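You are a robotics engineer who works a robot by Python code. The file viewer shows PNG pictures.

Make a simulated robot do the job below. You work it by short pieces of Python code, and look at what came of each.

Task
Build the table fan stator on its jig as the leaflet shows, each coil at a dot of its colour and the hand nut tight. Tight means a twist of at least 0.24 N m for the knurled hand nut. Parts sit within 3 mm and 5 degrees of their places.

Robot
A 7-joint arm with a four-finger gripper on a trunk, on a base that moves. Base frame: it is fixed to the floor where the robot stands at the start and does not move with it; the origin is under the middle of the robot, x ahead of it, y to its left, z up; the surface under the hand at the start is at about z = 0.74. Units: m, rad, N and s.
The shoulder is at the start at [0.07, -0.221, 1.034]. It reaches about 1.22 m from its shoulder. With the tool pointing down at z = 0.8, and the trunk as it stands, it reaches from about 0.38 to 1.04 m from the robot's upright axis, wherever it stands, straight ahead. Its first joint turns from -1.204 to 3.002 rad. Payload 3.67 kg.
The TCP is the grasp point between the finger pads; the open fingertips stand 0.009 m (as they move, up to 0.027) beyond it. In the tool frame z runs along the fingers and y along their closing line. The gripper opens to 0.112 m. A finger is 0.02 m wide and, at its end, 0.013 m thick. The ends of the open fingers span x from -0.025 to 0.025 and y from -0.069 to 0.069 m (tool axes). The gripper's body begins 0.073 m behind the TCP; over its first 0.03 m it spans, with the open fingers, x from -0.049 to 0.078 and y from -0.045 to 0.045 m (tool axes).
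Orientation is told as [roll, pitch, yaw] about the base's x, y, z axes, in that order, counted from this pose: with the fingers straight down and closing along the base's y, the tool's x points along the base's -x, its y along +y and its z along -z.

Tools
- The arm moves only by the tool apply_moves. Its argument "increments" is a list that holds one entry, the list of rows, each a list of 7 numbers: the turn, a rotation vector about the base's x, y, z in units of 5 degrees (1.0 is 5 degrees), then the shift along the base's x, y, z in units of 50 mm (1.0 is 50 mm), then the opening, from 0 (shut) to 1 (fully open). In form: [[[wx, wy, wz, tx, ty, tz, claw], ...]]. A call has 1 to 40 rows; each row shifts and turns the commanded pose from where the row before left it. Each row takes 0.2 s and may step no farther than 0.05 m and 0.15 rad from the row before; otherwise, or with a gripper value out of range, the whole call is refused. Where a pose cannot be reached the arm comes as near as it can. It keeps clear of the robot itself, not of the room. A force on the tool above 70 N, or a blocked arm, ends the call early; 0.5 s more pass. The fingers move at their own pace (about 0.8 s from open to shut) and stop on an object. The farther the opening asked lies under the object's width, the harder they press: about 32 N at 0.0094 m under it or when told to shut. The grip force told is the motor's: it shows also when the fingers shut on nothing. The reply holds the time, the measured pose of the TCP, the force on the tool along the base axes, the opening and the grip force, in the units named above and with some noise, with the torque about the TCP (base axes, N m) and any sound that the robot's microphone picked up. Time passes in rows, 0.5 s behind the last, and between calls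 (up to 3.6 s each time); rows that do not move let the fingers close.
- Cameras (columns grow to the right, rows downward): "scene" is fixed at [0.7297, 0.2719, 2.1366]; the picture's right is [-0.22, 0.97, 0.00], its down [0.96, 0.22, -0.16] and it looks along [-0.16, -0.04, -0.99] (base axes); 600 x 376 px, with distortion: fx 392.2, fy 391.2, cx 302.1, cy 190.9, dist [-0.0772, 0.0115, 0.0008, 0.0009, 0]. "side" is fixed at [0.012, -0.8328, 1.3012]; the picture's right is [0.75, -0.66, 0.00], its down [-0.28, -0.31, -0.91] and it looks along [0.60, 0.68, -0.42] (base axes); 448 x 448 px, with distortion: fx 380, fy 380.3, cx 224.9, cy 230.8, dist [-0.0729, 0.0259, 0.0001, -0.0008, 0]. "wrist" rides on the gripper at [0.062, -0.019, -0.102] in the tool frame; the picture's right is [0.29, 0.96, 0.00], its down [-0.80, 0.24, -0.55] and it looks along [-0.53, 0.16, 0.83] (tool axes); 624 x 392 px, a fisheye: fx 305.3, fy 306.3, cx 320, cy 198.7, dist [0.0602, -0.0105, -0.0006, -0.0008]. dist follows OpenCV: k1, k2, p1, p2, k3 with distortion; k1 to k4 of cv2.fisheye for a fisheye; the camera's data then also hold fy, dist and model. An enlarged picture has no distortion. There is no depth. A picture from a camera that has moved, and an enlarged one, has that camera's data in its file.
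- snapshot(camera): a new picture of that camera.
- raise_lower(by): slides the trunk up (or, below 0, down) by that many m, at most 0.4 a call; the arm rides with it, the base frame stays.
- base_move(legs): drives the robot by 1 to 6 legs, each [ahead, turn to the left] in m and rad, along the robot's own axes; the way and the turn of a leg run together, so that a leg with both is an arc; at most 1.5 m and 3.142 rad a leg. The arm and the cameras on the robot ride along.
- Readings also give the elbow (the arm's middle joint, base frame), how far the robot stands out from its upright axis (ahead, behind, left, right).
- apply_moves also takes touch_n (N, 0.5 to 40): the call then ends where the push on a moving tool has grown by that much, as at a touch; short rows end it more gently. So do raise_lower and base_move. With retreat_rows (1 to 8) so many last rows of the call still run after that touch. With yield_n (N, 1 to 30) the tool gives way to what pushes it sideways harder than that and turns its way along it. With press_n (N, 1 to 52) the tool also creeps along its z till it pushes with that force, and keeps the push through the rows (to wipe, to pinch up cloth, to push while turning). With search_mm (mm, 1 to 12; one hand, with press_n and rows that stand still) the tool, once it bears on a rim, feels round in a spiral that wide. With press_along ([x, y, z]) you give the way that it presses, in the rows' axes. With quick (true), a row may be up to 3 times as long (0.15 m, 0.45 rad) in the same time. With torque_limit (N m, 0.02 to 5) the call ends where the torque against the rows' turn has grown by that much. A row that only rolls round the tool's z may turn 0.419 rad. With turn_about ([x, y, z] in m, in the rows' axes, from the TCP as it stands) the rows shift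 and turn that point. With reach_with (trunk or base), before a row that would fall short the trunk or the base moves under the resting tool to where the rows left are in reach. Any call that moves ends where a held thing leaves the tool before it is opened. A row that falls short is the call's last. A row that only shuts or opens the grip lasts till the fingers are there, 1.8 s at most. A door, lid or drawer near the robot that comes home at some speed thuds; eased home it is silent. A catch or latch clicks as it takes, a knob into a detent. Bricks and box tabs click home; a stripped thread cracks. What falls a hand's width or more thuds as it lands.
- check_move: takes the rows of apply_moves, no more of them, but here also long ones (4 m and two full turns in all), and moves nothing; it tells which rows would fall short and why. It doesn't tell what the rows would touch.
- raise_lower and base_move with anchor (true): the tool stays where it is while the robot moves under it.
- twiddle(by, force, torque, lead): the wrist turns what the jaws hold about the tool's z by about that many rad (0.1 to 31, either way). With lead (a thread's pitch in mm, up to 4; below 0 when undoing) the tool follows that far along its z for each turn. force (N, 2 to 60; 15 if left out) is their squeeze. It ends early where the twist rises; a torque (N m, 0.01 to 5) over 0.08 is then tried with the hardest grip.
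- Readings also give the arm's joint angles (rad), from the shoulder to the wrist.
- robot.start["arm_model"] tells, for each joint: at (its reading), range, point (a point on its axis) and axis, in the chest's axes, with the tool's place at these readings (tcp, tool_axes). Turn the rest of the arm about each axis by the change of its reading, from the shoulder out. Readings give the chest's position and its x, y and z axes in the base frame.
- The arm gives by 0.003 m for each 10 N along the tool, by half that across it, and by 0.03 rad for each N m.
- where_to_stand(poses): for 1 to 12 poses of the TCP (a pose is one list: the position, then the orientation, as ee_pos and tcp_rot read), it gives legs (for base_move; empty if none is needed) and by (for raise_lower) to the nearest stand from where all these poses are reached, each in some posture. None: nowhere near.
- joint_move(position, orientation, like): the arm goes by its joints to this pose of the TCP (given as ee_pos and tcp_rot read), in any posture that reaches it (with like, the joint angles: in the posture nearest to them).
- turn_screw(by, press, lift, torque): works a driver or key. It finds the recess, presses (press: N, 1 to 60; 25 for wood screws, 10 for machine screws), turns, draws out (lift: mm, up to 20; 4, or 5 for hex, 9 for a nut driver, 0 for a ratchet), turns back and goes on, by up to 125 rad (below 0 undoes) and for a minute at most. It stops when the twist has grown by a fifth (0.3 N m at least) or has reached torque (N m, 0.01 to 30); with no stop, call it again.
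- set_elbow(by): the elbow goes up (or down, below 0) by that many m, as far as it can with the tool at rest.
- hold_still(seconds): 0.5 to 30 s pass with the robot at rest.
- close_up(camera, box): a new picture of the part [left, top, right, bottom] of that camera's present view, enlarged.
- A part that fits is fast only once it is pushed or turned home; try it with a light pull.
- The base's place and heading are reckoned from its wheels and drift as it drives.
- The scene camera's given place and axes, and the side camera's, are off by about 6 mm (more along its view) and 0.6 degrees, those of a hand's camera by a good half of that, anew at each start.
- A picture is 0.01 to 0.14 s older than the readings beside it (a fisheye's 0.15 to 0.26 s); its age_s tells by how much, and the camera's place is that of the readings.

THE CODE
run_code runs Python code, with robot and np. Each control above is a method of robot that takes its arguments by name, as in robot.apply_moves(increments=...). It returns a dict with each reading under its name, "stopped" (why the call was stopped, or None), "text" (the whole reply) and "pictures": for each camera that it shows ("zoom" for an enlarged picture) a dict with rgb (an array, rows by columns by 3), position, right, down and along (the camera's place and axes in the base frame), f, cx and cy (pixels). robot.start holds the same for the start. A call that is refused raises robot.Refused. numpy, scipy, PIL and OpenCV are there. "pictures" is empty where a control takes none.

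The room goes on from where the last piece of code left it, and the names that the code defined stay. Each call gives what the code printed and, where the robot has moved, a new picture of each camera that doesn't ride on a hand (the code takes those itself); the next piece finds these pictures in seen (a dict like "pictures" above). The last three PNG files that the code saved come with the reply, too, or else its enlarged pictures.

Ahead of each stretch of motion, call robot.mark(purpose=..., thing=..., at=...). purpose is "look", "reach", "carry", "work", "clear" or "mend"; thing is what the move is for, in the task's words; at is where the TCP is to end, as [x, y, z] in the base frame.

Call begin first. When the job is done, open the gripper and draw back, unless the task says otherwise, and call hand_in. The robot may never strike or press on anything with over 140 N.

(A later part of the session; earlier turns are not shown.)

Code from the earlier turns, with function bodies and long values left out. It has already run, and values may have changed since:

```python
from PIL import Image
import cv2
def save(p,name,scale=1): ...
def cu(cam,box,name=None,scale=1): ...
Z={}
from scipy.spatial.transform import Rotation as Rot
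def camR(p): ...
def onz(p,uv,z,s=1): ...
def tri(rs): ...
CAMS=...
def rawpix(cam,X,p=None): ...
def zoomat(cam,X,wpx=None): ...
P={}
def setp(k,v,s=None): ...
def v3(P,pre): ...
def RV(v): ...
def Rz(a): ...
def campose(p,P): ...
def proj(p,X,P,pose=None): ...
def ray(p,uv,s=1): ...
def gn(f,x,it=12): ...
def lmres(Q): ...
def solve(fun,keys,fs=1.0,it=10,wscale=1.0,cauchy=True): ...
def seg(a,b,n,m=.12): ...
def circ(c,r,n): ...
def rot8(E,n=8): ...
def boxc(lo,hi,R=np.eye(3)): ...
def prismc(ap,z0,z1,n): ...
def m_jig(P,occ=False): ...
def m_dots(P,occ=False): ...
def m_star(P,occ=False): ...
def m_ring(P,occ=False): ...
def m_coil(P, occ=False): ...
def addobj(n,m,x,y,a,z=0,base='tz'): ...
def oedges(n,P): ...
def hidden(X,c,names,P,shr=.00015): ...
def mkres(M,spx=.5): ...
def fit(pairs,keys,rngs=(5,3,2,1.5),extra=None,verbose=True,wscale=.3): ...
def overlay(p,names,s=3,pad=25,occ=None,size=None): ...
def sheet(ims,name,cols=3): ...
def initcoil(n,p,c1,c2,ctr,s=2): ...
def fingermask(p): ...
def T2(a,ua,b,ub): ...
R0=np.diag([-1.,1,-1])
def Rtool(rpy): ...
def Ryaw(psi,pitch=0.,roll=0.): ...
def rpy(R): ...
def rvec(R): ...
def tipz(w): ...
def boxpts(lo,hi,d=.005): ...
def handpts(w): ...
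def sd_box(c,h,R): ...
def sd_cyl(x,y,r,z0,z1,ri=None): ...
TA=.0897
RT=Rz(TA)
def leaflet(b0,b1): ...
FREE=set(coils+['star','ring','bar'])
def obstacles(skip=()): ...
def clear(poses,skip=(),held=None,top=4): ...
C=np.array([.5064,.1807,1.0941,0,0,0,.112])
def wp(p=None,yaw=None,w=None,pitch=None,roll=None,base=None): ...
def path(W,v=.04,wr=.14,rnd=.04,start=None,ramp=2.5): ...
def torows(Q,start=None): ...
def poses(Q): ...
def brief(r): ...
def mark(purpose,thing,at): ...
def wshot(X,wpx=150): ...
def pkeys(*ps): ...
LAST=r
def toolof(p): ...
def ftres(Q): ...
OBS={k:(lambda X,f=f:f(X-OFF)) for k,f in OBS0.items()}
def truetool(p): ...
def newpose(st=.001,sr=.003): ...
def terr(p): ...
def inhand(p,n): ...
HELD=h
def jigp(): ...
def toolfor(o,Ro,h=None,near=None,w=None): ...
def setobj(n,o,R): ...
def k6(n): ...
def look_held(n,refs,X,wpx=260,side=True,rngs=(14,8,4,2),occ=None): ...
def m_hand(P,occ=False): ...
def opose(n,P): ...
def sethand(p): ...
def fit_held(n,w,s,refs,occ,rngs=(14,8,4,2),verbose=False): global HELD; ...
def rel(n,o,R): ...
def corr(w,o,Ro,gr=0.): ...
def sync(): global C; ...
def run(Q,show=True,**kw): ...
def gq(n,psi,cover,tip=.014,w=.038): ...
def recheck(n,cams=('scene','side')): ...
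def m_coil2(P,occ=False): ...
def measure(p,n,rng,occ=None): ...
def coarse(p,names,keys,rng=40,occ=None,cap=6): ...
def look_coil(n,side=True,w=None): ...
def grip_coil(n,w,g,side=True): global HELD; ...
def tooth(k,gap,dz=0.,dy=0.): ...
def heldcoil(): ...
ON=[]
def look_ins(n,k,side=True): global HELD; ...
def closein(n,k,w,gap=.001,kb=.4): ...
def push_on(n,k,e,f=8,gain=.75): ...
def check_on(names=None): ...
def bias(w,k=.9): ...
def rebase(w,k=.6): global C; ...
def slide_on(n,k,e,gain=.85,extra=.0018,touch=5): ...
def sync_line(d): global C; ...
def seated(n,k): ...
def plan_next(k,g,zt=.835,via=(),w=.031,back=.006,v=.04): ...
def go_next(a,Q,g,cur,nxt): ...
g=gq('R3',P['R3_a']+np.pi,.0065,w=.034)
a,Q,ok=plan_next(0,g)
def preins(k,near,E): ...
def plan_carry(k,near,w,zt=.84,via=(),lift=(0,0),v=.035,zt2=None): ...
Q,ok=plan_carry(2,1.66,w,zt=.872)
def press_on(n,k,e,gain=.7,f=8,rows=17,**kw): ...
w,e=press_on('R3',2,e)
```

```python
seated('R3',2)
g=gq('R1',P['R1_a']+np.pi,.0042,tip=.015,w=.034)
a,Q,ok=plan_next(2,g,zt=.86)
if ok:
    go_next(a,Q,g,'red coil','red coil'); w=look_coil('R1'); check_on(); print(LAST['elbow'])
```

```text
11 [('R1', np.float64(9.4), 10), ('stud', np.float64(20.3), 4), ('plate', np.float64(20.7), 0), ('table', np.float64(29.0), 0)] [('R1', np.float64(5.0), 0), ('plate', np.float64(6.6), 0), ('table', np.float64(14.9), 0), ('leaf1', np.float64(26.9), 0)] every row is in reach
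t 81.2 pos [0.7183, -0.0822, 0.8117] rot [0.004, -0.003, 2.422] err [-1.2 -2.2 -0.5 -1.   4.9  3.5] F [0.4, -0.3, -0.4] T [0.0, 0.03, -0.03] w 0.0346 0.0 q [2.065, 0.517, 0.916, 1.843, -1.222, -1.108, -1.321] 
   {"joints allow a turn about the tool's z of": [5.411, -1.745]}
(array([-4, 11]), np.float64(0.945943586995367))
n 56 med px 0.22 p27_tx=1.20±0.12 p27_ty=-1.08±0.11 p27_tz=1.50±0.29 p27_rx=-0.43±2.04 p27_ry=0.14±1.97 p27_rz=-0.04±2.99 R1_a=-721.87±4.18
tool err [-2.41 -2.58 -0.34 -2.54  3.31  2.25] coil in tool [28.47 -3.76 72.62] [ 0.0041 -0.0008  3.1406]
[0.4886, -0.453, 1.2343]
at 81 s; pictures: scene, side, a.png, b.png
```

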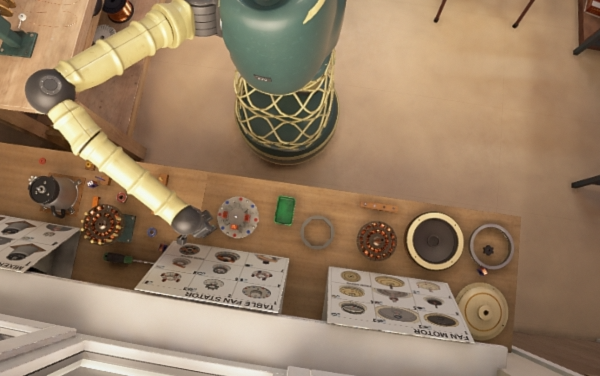

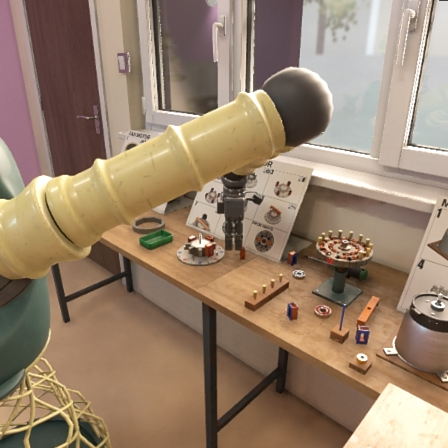

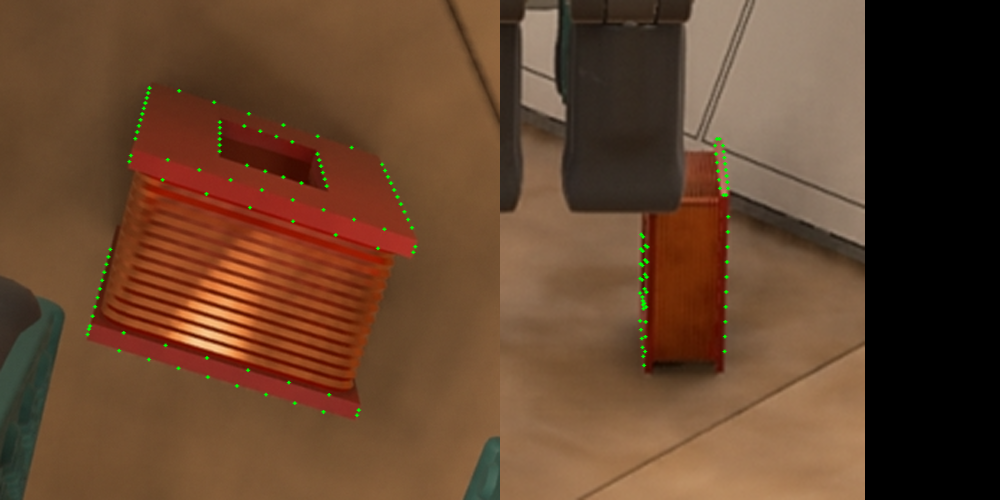

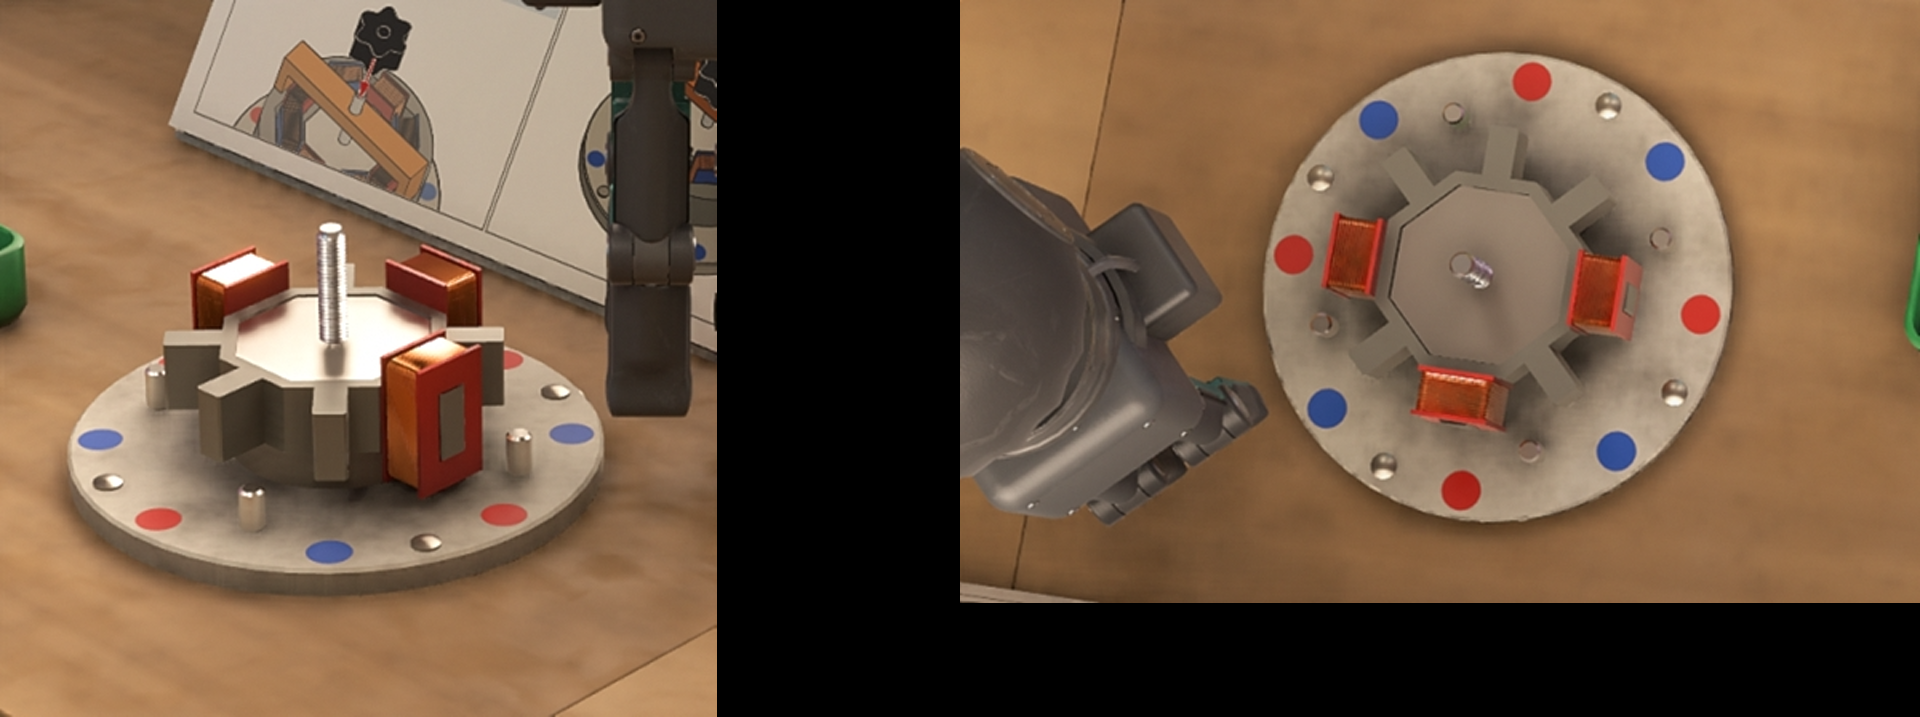

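```python
def grip_coil(n,w,g,side=True,wopen=.034):
    global HELD,C
    b=bias(w); C=C.copy(); C[:3]+=b*.7
    q=g.copy(); q[:3]-=b*.3; q[5]=g[5]+((P[n+'_a']-g[5]+np.pi/2)%np.pi-np.pi/2)-.002; q[6]=min(C[6],wopen)
    Q=path([wp([q[0],q[1],C[2]-.008],base=q),q],v=.014,ramp=1.5,rnd=.004); Q=np.vstack([Q,wp(w=.012,base=q)])
    run(Q)
    c=np.array([P[n+'_x'],P[n+'_y'],P['tz']+.019]); newpose(); w=wshot(c,190); sethand(w)
    print(coarse(w,[n],pkeys(w)[:2],60,[n,'hand']))
    fit([(w,n,[n,'hand'])],pkeys(w)+[n+'_a'],rngs=(6,4,2),verbose=False)
    fit([(w,n,[n,'hand'])],k6(n),rngs=(3,2),verbose=True)
    h=inhand(w,n)
    if h[1][0,0]>0: P[n+'_a']+=np.pi; P[n+'_rx']*=-1; P[n+'_ry']*=-1; h=inhand(w,n)
    HELD=h; FREE.discard(n)
    print('tool err',(terr(w)*1e3).round(2),'coil in tool',(h[0]*1e3).round(2),Rot.from_matrix(R0@h[1]).as_euler('xyz'))
    sheet([overlay(x,[n],size=600,pad=60,occ=[n,'hand']) for x in [w]+([zoomat('side',c)] if side else [])],'c.png')
    return w
w=grip_coil('R1',w,g)
Q,ok=plan_carry(4,3.23,w,zt=.86)
if ok and abs(LAST['grip_width']-.0235)<.001:
    mark('carry','red coil',toolfor(*tooth(4,-.016),near=3.23)); run(Q); w,e=look_ins('R1',4)
```

```text
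t 82.8 pos [0.7202, -0.0795, 0.7807] rot [0.004, -0.003, 2.42] err [-0.  -0.2 -0.6 -1.   4.9  2.3] F [0.1, -0.1, 0.3] T [0.03, -0.03, 0.02] w 0.0236 31.7 q [2.035, 0.499, 0.892, 1.833, -1.243, -1.068, -1.312] 
   {"joints allow a turn about the tool's z of": [5.411, -1.745]}
(array([-2,  9]), np.float64(0.9419865641698842))
n 57 med px 0.1 R1_x=740.73±0.12 R1_y=-98.69±0.08 R1_z=-0.05±0.30 R1_a=-725.01±3.15 R1_rx=0.82±4.42 R1_ry=0.30±1.60
tool err [ 0.07 -1.4  -0.05 -1.75  3.78  2.12] coil in tool [27.32 -0.15 42.04] [-0.0046  0.0014 -0.0033]
14 [('plate', 2.3, 13), ('core', 3.4, 13), ('stud', 25.8, 7), ('leaf1', 30.1, 0), ('tray', 111.7, 13), ('B1', 130.0, 0)] every row is in reach
t 86.0 pos [0.5744, -0.0007, 0.793] rot [0.006, -0.003, -3.045] err [-0.6 -1.2  1.  -1.5  1.5  1.1] F [1.1, -0.1, -0.8] T [0.02, 0.02, -0.03] w 0.0236 32.1 q [2.042, 0.45, 1.011, 2.122, -1.354, -1.084, -1.744] 
   {"joints allow a turn about the tool's z of": [5.76, -1.222]}
(array([-3, -2]), np.float64(0.8901524886175003))
n 238 med px 0.18 R1_x=601.17±0.06 R1_y=1.10±0.11 R1_z=11.63±0.18 R1_a=-3044.83±2.26 R1_rx=9.65±3.03 R1_ry=-5.80±1.91 p29_tx=0.20±0.03 p29_ty=-0.54±0.06 p29_tz=0.38±0.14 p29_rx=-3.92±1.55 p29_ry=3.93±1.62 p29_rz=3.42±0.76
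tool err [-0.77 -1.55  1.1  -7.04  5.51  4.1 ] in hand [27.34  0.04 42.02] [-0.0015  0.0017 -0.0029]
gap, side, height, rot: [ 5.6   0.42  0.66  9.66 -5.78  4.48]
at 86 s; pictures: scene, side, c.png, a.png
```

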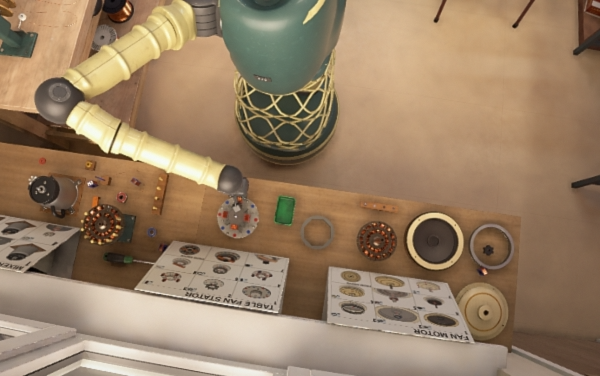

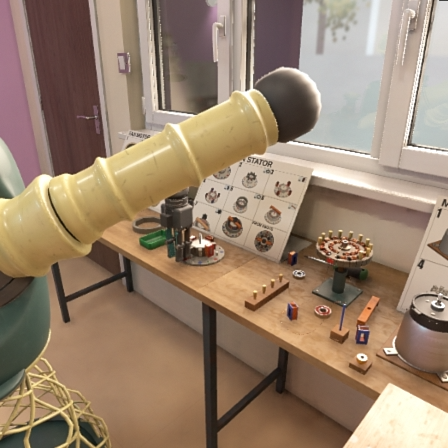

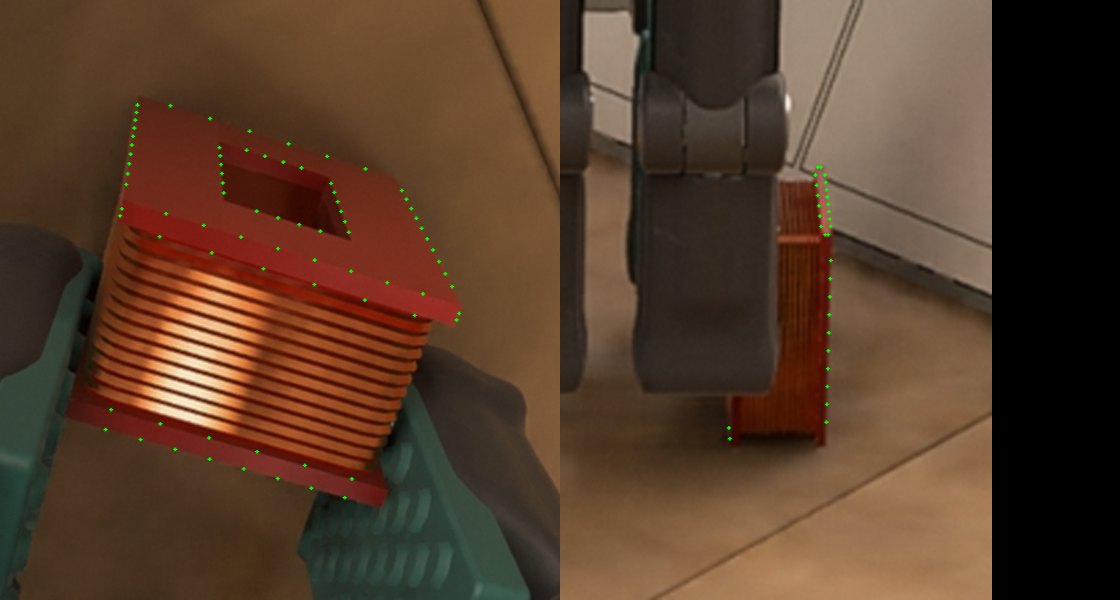

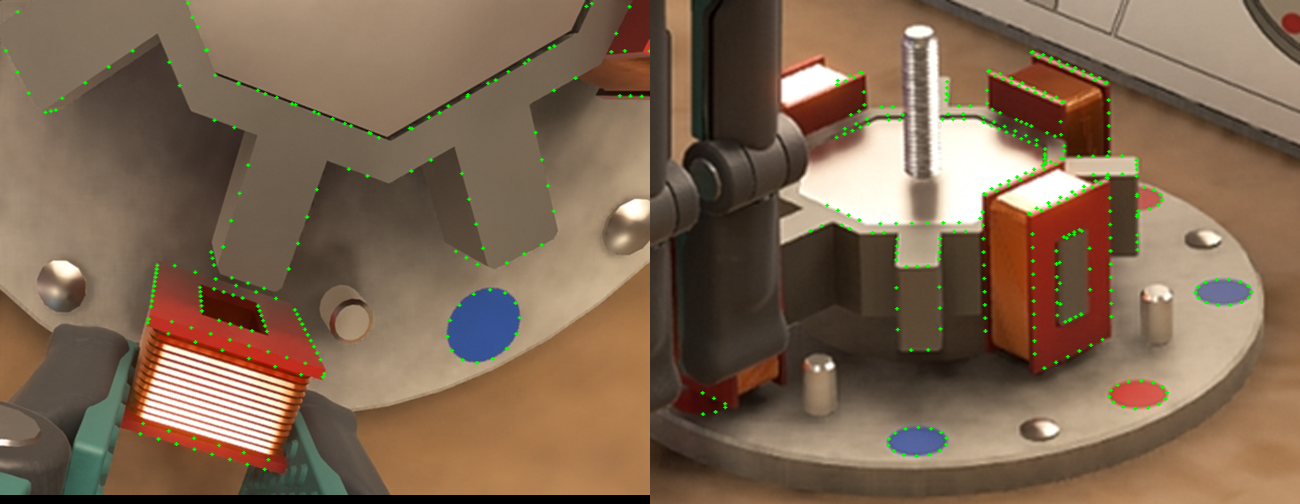

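```python
w,e=press_on('R1',4,e,gain=.5)
tz=P['tz']
def T3(a,ua,b,ub): x,e=T2(a,ua,b,ub); return (x-[0,0,tz]).round(4),e
print('block corners',[onz(Z['sc_left'],uv,tz+.0232,2).round(4) for uv in [(524,220),(630,233),(610,341),(500,327)]])
print(T3('sc_left',(500,327),'side_B3',(250,622)),T3('sc_left',(524,220),'side_B3',(146,727)))
print('needle',T3('sc_left',(430,231),'side_B3',(164,209)),T3('sc_left',(563,279),'side_B3',(99,625)))
print('clip',T3('sc_left',(207,259),'side_B3',(818,936)),T3('sc_left',(238,307),'side_B3',(818,936)),T3('sc_left',(192,303),'side_B3',(916,972)))
print('plate corner',T3('sc_left',(294,249),'side_B3',(694,1025)))
print('ynut',T3('sc_left',(331,59),'side_right',(612,877)),np.linalg.norm(onz(Z['sc_left'],(331,22),tz+.025,2)-onz(Z['sc_left'],(331,59),tz+.025,2)))
print('ynut block',T3('sc_left',(285,123),'side_right',(682,910)),T3('sc_left',(314,3),'side_right',(631,968)))
print('bar',[onz(Z['side_B3'],uv,tz+.020,2.4).round(4) for uv in [(381,452),(506,501),(746,114),(630,76),(572,275)]],T3('sc_left',(473,501),'side_B3',(381,452)),T3('sc_left',(407,501),'side_B3',(506,501)))
print('brg2',T3('sc_B1',(614,265),'side_right',(187,318)),np.linalg.norm(onz(Z['sc_B1'],(614,201),tz+.011,2)-onz(Z['sc_B1'],(614,265),tz+.011,2)))
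print(P['B3_x'],P['B3_y'],P['B3_a'])
```

```text
t 89.6 pos [0.5955, 0.0027, 0.792] rot [0.007, -0.007, -3.048] err [17.9  1.8  0.4 -2.9  5.4 -1.9] F [-6.6, -1.3, 0.5] T [-0.02, 0.09, -0.09] w 0.0236 31.5 q [2.035, 0.44, 1.005, 2.07, -1.332, -1.087, -1.789] 
   {'mean force': [-3.6, -0.75, -0.32], "joints allow a turn about the tool's z of": [5.76, -1.222]}
(array([ 0, -4]), np.float64(0.8223530152302715))
n 283 med px 0.3 R1_x=622.76±0.17 R1_y=3.33±0.48 R1_z=10.82±0.18 R1_a=-3046.74±3.82 R1_rx=13.17±12.44 R1_ry=-3.20±4.58 p30_tx=-0.59±0.02 p30_ty=-0.56±0.04 p30_tz=-0.66±0.08 p30_rx=-1.57±1.11 p30_ry=0.53±1.01 p30_rz=2.12±0.51
tool err [ 0.19 -1.29  0.49 -3.52  4.32  1.82] in hand [27.38  0.26 41.94] [ 0.0054  0.0028 -0.0025]
gap, side, height, rot: [-16.1    0.19  -0.16  13.17  -3.18   2.57]
block corners [array([ 0.633 , -0.5211,  0.7624]), array([ 0.6298, -0.4919,  0.7624]), array([ 0.6594, -0.4879,  0.7624]), array([ 0.6626, -0.5182,  0.7624])]
(array([ 0.6626, -0.5194,  0.0211]), [0.07, 0.07]) (array([ 0.6329, -0.5221,  0.0215]), [0.02, 0.02])
needle (array([ 0.6463, -0.5059,  0.0895]), [0.09, 0.09]) (array([ 0.646 , -0.5065,  0.0217]), [0.01, 0.01])
clip (array([ 0.6625, -0.6015,  0.0219]), [0.97, 0.97]) (array([ 0.6734, -0.5965,  0.0117]), [0.24, 0.24]) (array([ 0.6753, -0.6085,  0.0127]), [0.25, 0.25])
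plate corner (array([ 0.6541, -0.591 ,  0.0048]), [0.24, 0.24])
ynut (array([ 0.6026, -0.5852,  0.0252]), [0.11, 0.11]) 0.01039038018923744
ynut block (array([ 0.6212, -0.6003,  0.0112]), [0.28, 0.28]) (array([ 0.5872, -0.6026,  0.0122]), [0.38, 0.38])
bar [array([ 0.7108, -0.511 ,  0.7592]), array([ 0.714 , -0.5285,  0.7592]), array([ 0.8281, -0.5043,  0.7592]), array([ 0.8242, -0.4872,  0.7592]), array([ 0.7697, -0.5076,  0.7592])] (array([ 0.7096, -0.5116,  0.0209]), [0.02, 0.02]) (array([ 0.7136, -0.5289,  0.0205]), [0.25, 0.25])
brg2 (array([ 0.7858, -0.2825,  0.0113]), [0.12, 0.12]) 0.016768315731800102
0.6701018607249365 -0.5471437934475808 0.6777038048013386
at 90 s; pictures: scene, side, a.png
```

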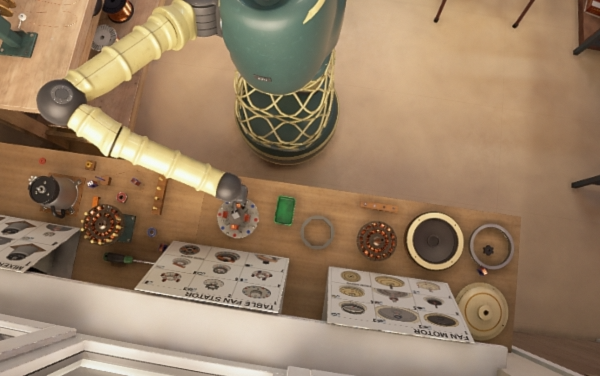

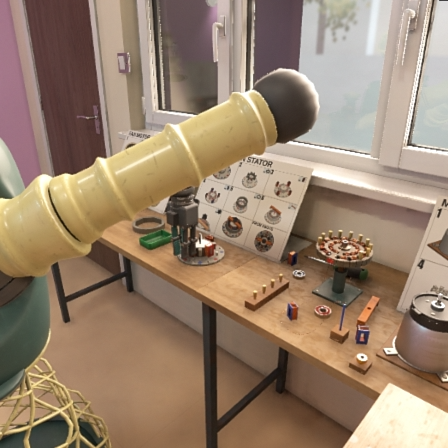

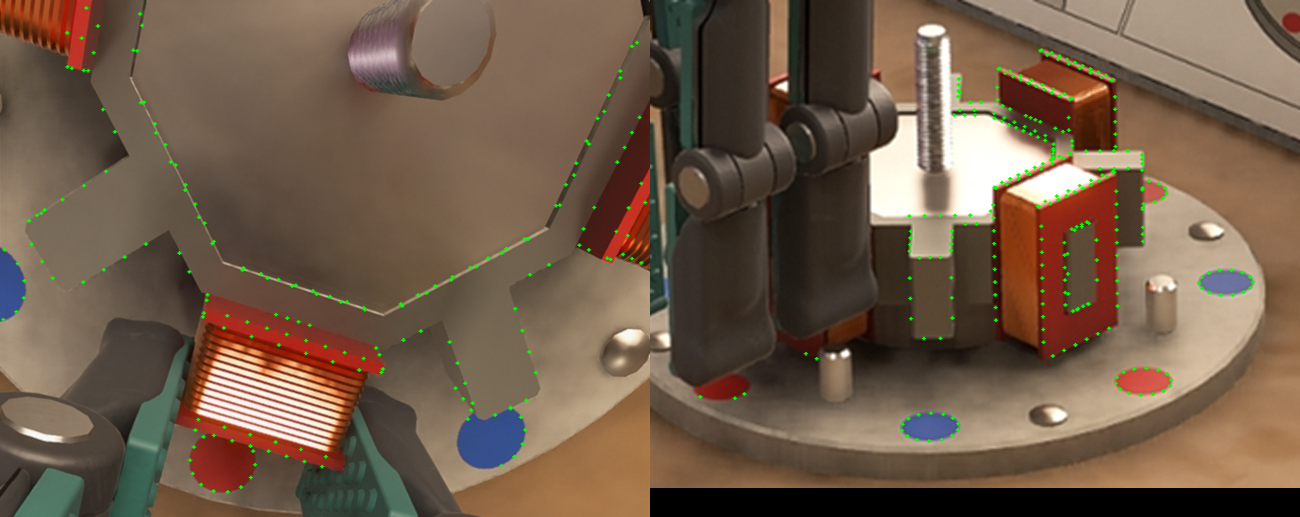

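```python
seated('R1',4)
OBS['block']=sd_box([.6461,-.5058,tz+.0105],[.0152,.0152,.011],RT)
OBS['needle']=sd_cyl(.6462,-.506,.0028,.73,tz+.10)
OBS['jplate']=sd_box([.7367,-.6572,tz+.002],[.0765,.0765,.003],RT)
OBS['clip']=sd_box([.679,-.612,tz+.006],[.017,.009,.0075],Rz(TA-np.pi/4))
OBS['ynut']=sd_cyl(.6026,-.5852,.0107,.73,tz+.0255); OBS['yblock']=sd_box([.6026,-.5852,tz+.006],[.017,.017,.006],RT)
OBS['brg2']=sd_cyl(.7858,-.2825,.0172,.73,tz+.0115)
OBS['bar']=sd_box([.769,-.508,tz+.0103],[.059,.009,.0105],Rz(.209)); FREE.discard('bar')
for n,tips in [('B1',(.015,.017)),('B2',(.015,)),('B3',(.016,.02,.024,.028))]:
    for d in (0,np.pi):
        psi=(P[n+'_a']+d+2.)%(2*np.pi)-2.
        for tip in tips: print(n,round(psi,2),tip,[(k,float(v)) for k,v,_ in clear(poses([gq(n,psi,.004,tip=tip,w=.032)]),skip=[n,'table'],top=5)])
```

```text
B1 1.53 0.015 [('leaf1', -3.0), ('brg2', 49.0), ('disc', 50.8), ('sill', 72.2), ('strip', 88.2)]
B1 1.53 0.017 [('leaf1', -3.0), ('brg2', 49.2), ('disc', 50.8), ('sill', 72.2), ('strip', 88.4)]
B1 -1.61 0.015 [('brg2', 3.4), ('leaf1', 29.8), ('disc', 30.5), ('strip', 69.8), ('sbase', 70.6)]
B1 -1.61 0.017 [('brg2', 5.4), ('leaf1', 29.9), ('disc', 30.5), ('strip', 70.1), ('sbase', 70.8)]
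B2 -0.42 0.015 [('brg1', 5.3), ('disc', 23.5), ('block', 48.1), ('needle', 52.9), ('strip', 53.7)]
B2 2.72 0.015 [('strip', 26.9), ('disc', 33.7), ('pegs', 34.1), ('brg1', 61.4), ('block', 77.3)]
B3 0.68 0.016 [('block', -1.6), ('bar', -1.1), ('needle', 6.3), ('jplate', 20.1), ('jar', 25.4)]
B3 0.68 0.02 [('block', -1.6), ('bar', -0.9), ('needle', 6.3), ('jplate', 22.5), ('jar', 25.4)]
B3 0.68 0.024 [('block', 2.4), ('bar', 3.1), ('needle', 6.3), ('jplate', 25.4), ('jar', 25.4)]
B3 0.68 0.028 [('needle', 6.3), ('block', 6.4), ('bar', 7.1), ('jar', 25.4), ('jar2', 25.8)]
B3 3.82 0.016 [('yblock', 3.9), ('block', 5.9), ('needle', 9.7), ('clip', 9.8), ('jplate', 10.9)]
B3 3.82 0.02 [('block', 5.9), ('yblock', 7.9), ('needle', 9.7), ('clip', 11.5), ('ynut', 12.5)]
B3 3.82 0.024 [('block', 6.4), ('needle', 9.7), ('yblock', 11.9), ('ynut', 12.5), ('clip', 14.1)]
B3 3.82 0.028 [('block', 8.7), ('needle', 9.7), ('ynut', 12.7), ('yblock', 15.9), ('clip', 17.3)]
at 90 s; pictures: none, as the robot has not moved
```

```python
g=gq('B3',P['B3_a']+np.pi,.004,tip=.018,w=.032)
a,Q,ok=plan_next(4,g,zt=.90,via=[wp([.59,-.40,.91],yaw=3.6,w=.032,roll=0,pitch=0)],v=.045)
Qf=np.vstack([Q,g]); print(robot.check_move(increments=[torows(Qf,a)]))
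for dy in (.2,.4): print(robot.check_move(increments=[torows(np.vstack([Qf,wp(yaw=g[5]+dy,base=g)]),a)])['text'])
```

```text
20 [('B3', np.float64(8.9), 19), ('needle', np.float64(9.7), 18), ('plate', np.float64(23.4), 0), ('ynut', np.float64(23.9), 19)] [('B3', np.float64(4.0), 0), ('yblock', np.float64(5.9), 0), ('block', np.float64(5.9), 0), ('needle', np.float64(9.7), 0)] would fall short: row 15, 16, 17, 19 (row 15: joint 7 at its end (1 is at the shoulder); short by 0.031 m and 0.035 rad; another posture of the arm reaches the last pose; with reach_with the robot looks for a place from which the rows are in reach)
{'stopped': None, 'text': 'would fall short: row 15, 16, 17, 19 (row 15: joint 7 at its end (1 is at the shoulder); short by 0.031 m and 0.035 rad; another posture of the arm reaches the last pose; with reach_with the robot looks for a place from which the rows are in reach)', 'would fall short': 'row 15, 16, 17, 19 (row 15: joint 7 at its end (1 is at the shoulder); short by 0.031 m and 0.035 rad; another posture of the arm reaches the last pose; with reach_with the robot looks for a place from which the rows are in reach)', 'pictures': {}}
would fall short: row 15, 16, 17, 18, 19, 20, 21, 22 (row 15: joint 7 at its end (1 is at the shoulder); short by 0.031 m and 0.035 rad; another posture of the arm reaches the last pose; with reach_with the robot looks for a place from which the rows are in reach)
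would fall short: row 15, 16, 17, 18, 19, 20, 21, 22 (row 15: joint 7 at its end (1 is at the shoulder); short by 0.031 m and 0.035 rad; another posture of the arm reaches the last pose; with reach_with the robot looks for a place from which the rows are in reach)
at 90 s; pictures: scene, side
```

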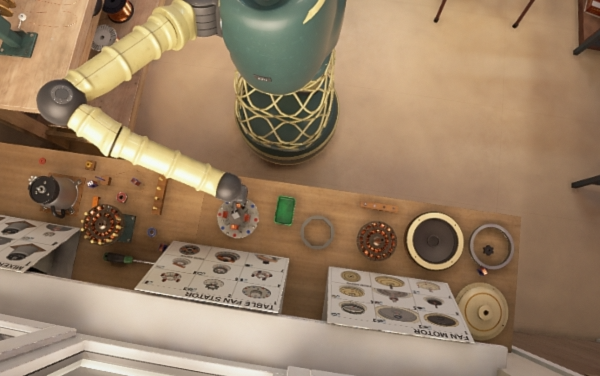

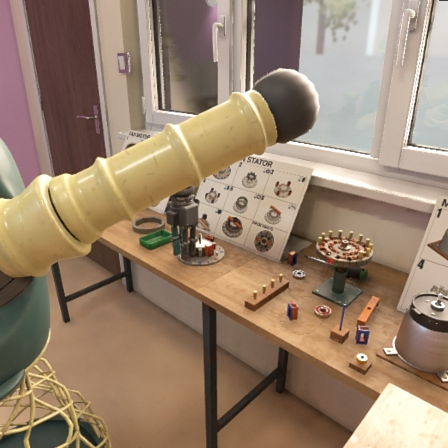

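```python
seq=[wp([.6,0,.9]),gq('B2',2.72,.004),toolfor(*tooth(3,0),near=2.4),wp([.6,-.3,.92],yaw=0),gq('B3',-2.464,.004),toolfor(*tooth(-3,.01),near=-2.3),toolfor(*tooth(-3,-.016),near=-2.3),gq('B1',-1.61,.004),toolfor(*tooth(-1,0),near=-.7)]
print(robot.check_move(increments=[torows(seq)])['text'])
# the wire's way, from the two fixed cameras
for uv in [(700,208),(850,170),(975,143),(1070,185),(1115,270),(1105,410),(1040,520),(900,577),(700,568)]:
    o,d=ray(Z['sc_left'],uv,2); print(uv,[((proj(Z['side_right'],o+d*(z-o[2])/d[2],P)[0]+.5)*2.4).round() for z in (tz,tz+.02,tz+.04)],(o+d*(tz-o[2])/d[2]).round(3))
g=gq('B2',P['B2_a']+np.pi,.0036,tip=.015,w=.034)
a,Q,ok=plan_next(4,g,zt=.86,v=.045)
```

```text
every row is in reach
(700, 208) [array([358., 758.]), array([341., 692.]), array([323., 627.])] [ 0.617 -0.488  0.739]
(850, 170) [array([232., 729.]), array([216., 665.]), array([201., 600.])] [ 0.597 -0.451  0.739]
(975, 143) [array([131., 703.]), array([117., 640.]), array([103., 577.])] [ 0.582 -0.419  0.739]
(1070, 185) [array([ 76., 656.]), array([ 63., 595.]), array([ 50., 534.])] [ 0.587 -0.39   0.739]
(1115, 270) [array([ 72., 607.]), array([ 59., 549.]), array([ 47., 490.])] [ 0.607 -0.371  0.739]
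(1105, 410) [array([120., 555.]), array([107., 499.]), array([ 94., 442.])] [ 0.645 -0.362  0.739]
(1040, 520) [array([193., 530.]), array([179., 475.]), array([166., 420.])] [ 0.678 -0.371  0.739]
(900, 577) [array([301., 543.]), array([286., 487.]), array([271., 432.])] [ 0.702 -0.403  0.739]
(700, 568) [array([440., 598.]), array([423., 540.]), array([406., 482.])] [ 0.713 -0.457  0.739]
13 [('B2', np.float64(9.4), 12), ('plate', np.float64(23.8), 0), ('table', np.float64(32.2), 0), ('disc', np.float64(35.4), 12)] [('B2', np.float64(5.0), 0), ('table', np.float64(14.9), 0), ('strip', np.float64(25.9), 0), ('pegs', np.float64(33.1), 0)] every row is in reach
at 90 s; pictures: scene, side
```

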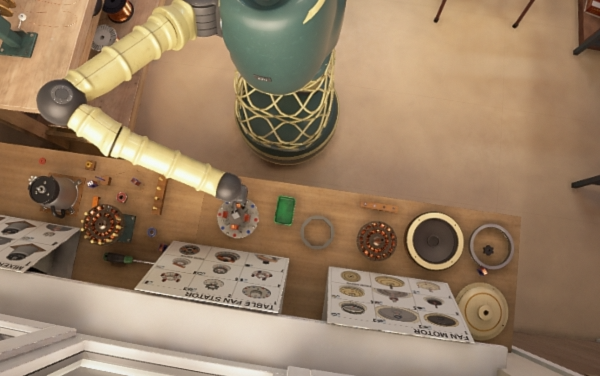

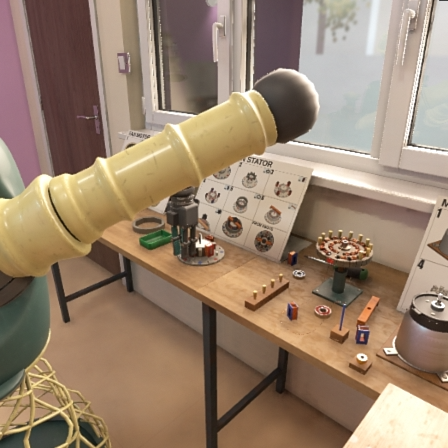

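```python
go_next(a,Q,g,'red coil','blue coil'); w=look_coil('B2'); check_on(); print(LAST['elbow'])
```

```text
t 93.8 pos [0.6022, -0.3764, 0.8129] rot [0.002, 0.0, 2.718] err [ 4.   0.7  0.7 -1.8  0.8 -0.3] F [0.6, 0.2, -0.8] T [0.01, 0.0, 0.02] w 0.0345 0.0 q [2.272, 1.169, 0.742, 2.121, -1.436, -1.299, -1.895] 
   {"joints allow a turn about the tool's z of": [4.887, -1.047]}
(array([ 0, 18]), np.float64(0.9904516534976944))
n 60 med px 0.16 p31_tx=1.89±0.11 p31_ty=-0.16±0.11 p31_tz=-0.71±0.25 p31_rx=-0.27±1.99 p31_ry=-1.36±1.53 p31_rz=0.18±2.99 B2_a=-424.19±4.28
tool err [ 3.56 -0.56  0.81  0.21 -1.49 -1.28] coil in tool [25.33  0.98 73.84] [-0.0008  0.0013 -3.1413]
[0.261, -0.6919, 1.1602]
at 94 s; pictures: scene, side, a.png, b.png
```

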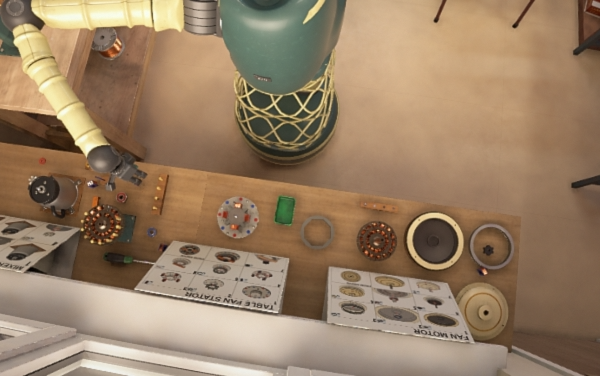

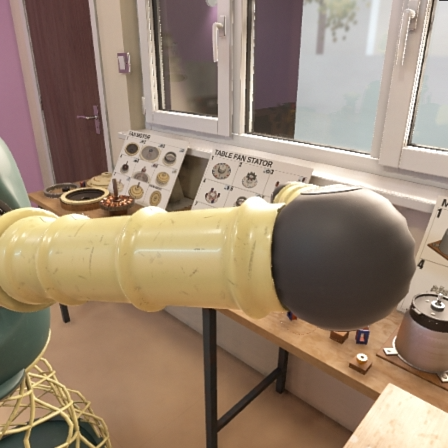

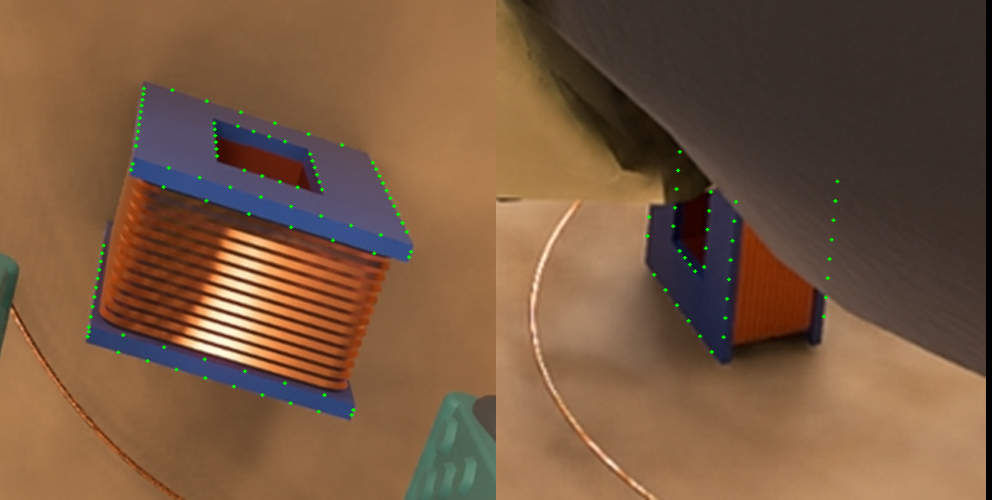

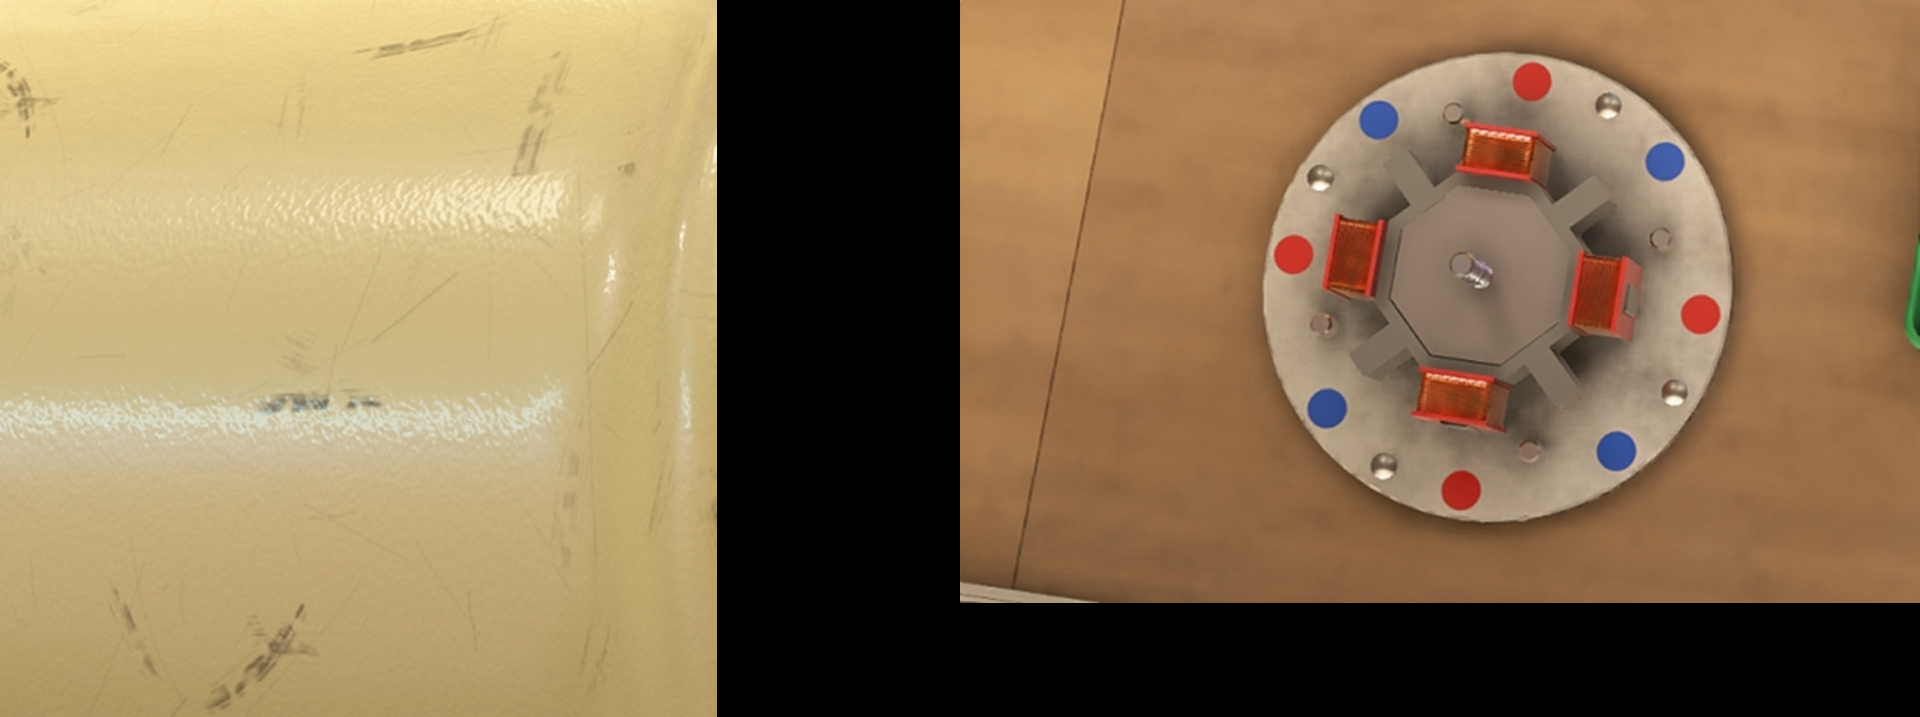

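```python
p=cu('scene',[0,0,150,125],'a.png',2); p['cam']='scene'; Z['sc_bench']=p
Image.fromarray(robot.start['pictures']['scene']['rgb'][:130,:160]).resize((960,780),Image.LANCZOS).save('b.png')
def rawray(cam,uv):
    c=CAMS[cam]; K=np.array([[c['f'],0,c['cx']],[0,c['fy'],c['cy']],[0,0,1]])
    x=cv2.undistortPoints(np.array([[uv]],float),K,np.array(c['dist']))[0,0]
    o,R=campose(Z['sc_jig'] if cam=='scene' else Z['side_jig'],P); d=R@np.r_[x,1]; return o,d/np.linalg.norm(d)
x,e=tri([rawray('scene',(59,112)),ray(Z['side_obs'],(703,977),2.4)]); print(x,e)
for uv in [(37,33),(32,57),(22,17),(12,40)]:
    o,d=rawray('scene',uv); print(uv,[(o+d*(z-o[2])/d[2]).round(3) for z in (x[2],1.0,1.1)])
```

```text
[ 0.4599 -0.6897  0.8735] [4.3, 4.3]
(37, 33) [array([ 0.182, -0.884,  0.874]), array([ 0.237, -0.769,  1.   ]), array([ 0.28 , -0.678,  1.1  ])]
(32, 57) [array([ 0.278, -0.866,  0.874]), array([ 0.323, -0.753,  1.   ]), array([ 0.359, -0.663,  1.1  ])]
(22, 17) [array([ 0.129, -0.971,  0.874]), array([ 0.19 , -0.847,  1.   ]), array([ 0.237, -0.749,  1.1  ])]
(12, 40) [array([ 0.228, -0.973,  0.874]), array([ 0.278, -0.849,  1.   ]), array([ 0.318, -0.751,  1.1  ])]
at 94 s; pictures: a.png, b.png
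```

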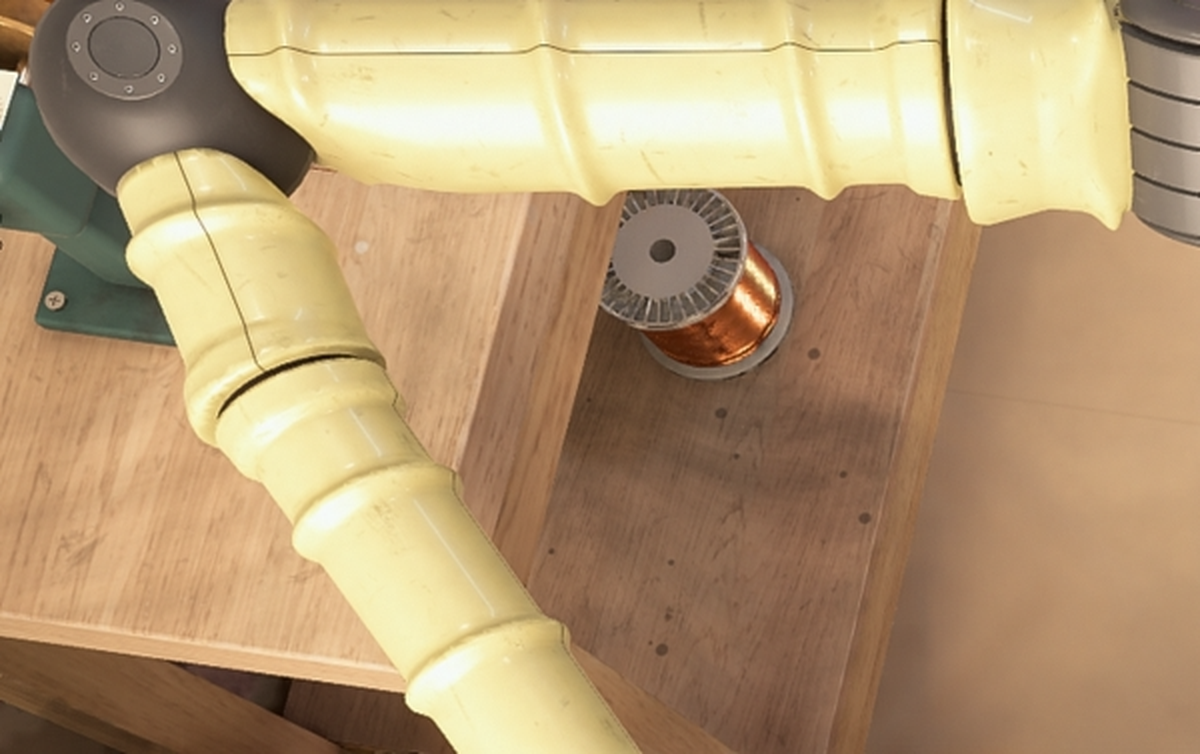

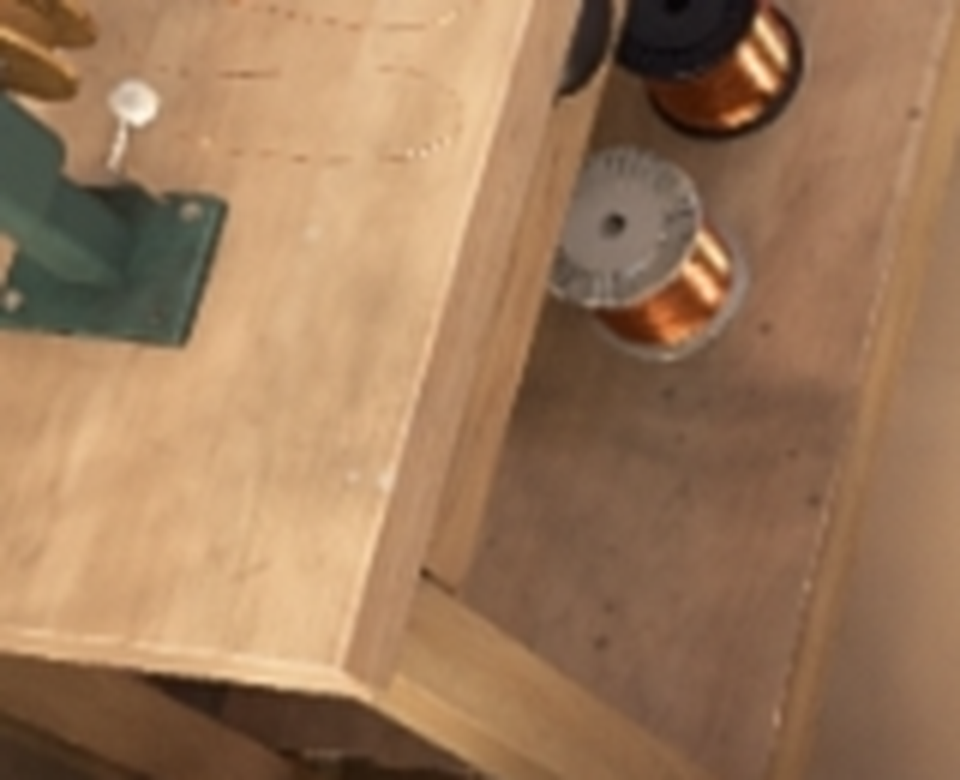

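```python
w=grip_coil('B2',w,g,side=False)
Q,ok=plan_carry(3,2.45,w,zt=.86,v=.045)
```

```text
t 95.5 pos [0.5972, -0.3764, 0.7818] rot [0.001, 0.0, 2.718] err [-0.   0.5  0.8 -0.9  0.4  2.6] F [-0.2, 0.0, 0.1] T [-0.02, -0.04, -0.02] w 0.0237 32.0 q [2.238, 1.166, 0.71, 2.128, -1.478, -1.246, -1.88] 
   {"joints allow a turn about the tool's z of": [4.887, -1.047]}
(array([4, 5]), np.float64(0.9601801598058517))
n 54 med px 0.11 B2_x=624.48±0.10 B2_y=-388.97±0.13 B2_z=0.05±0.24 B2_a=-417.75±3.21 B2_rx=-1.79±4.46 B2_ry=0.76±1.52
tool err [ 0.62 -0.02 -0.51 -1.78 -1.1   2.85] coil in tool [29.19  0.02 41.26] [ 0.0006 -0.0025  0.0056]
18 [('plate', 2.3, 17), ('core', 4.1, 17), ('stud', 33.9, 11), ('disc', 35.0, 0), ('pegs', 37.2, 4), ('strip', 37.5, 0)] every row is in reach
at 96 s; pictures: scene, side, c.png
```

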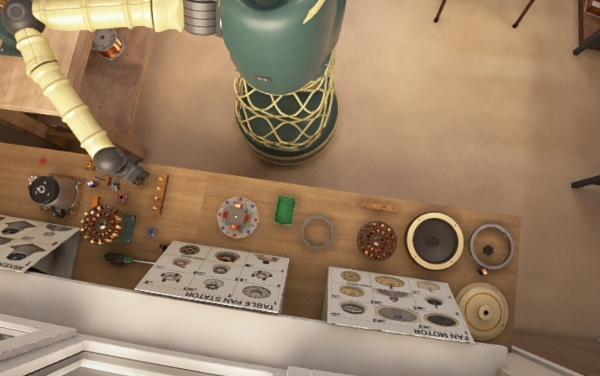

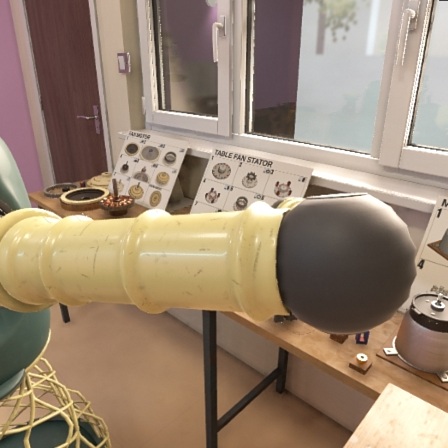

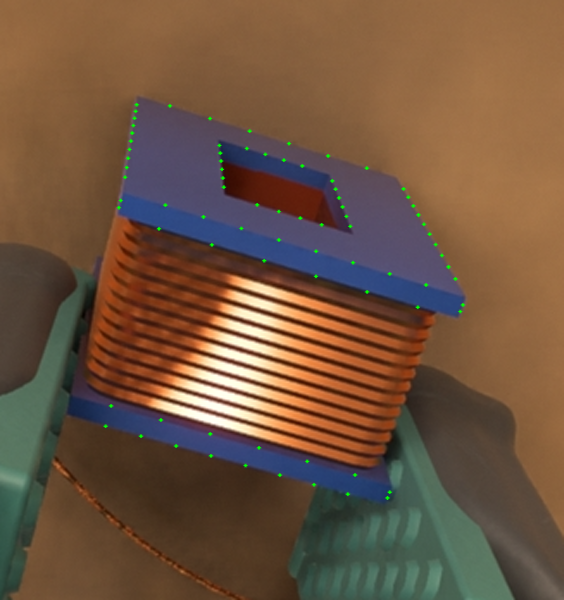

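```python
_li=look_ins
def look_ins(n,k,side=False): return _li(n,k,side)
mark('carry','blue coil',toolfor(*tooth(3,-.016),near=2.45)); run(Q); w,e=look_ins('B2',3)
```

```text
t 99.4 pos [0.5939, 0.0633, 0.7915] rot [0.003, 0.002, 2.449] err [ 1.4 -0.3  0.4 -2.5  2.7  6.1] F [0.9, 0.3, -0.6] T [0.01, 0.01, 0.0] w 0.0237 32.0 q [2.072, 0.293, 0.981, 2.016, -1.267, -1.012, -0.96] 
   {"joints allow a turn about the tool's z of": [4.363, -2.094]}
(array([ 6, -7]), np.float64(0.9452390773622888))
n 279 med px 0.28 B2_x=615.20±0.10 B2_y=44.63±0.09 B2_z=12.22±0.22 B2_a=2457.21±2.35 B2_rx=-6.38±3.42 B2_ry=7.06±1.59 p33_tx=-0.55±0.04 p33_ty=0.66±0.04 p33_tz=0.04±0.15 p33_rx=2.55±1.29 p33_ry=-8.69±1.15 p33_rz=2.14±0.75
tool err [-0.38 -0.39  1.43  0.18 -9.11  9.92] in hand [29.23  0.01 41.35] [ 0.0002 -0.0024  0.0044]
gap, side, height, rot: [ 4.7   0.38  1.25 -6.41  7.03  8.73]
at 99 s; pictures: scene, side, a.png
```

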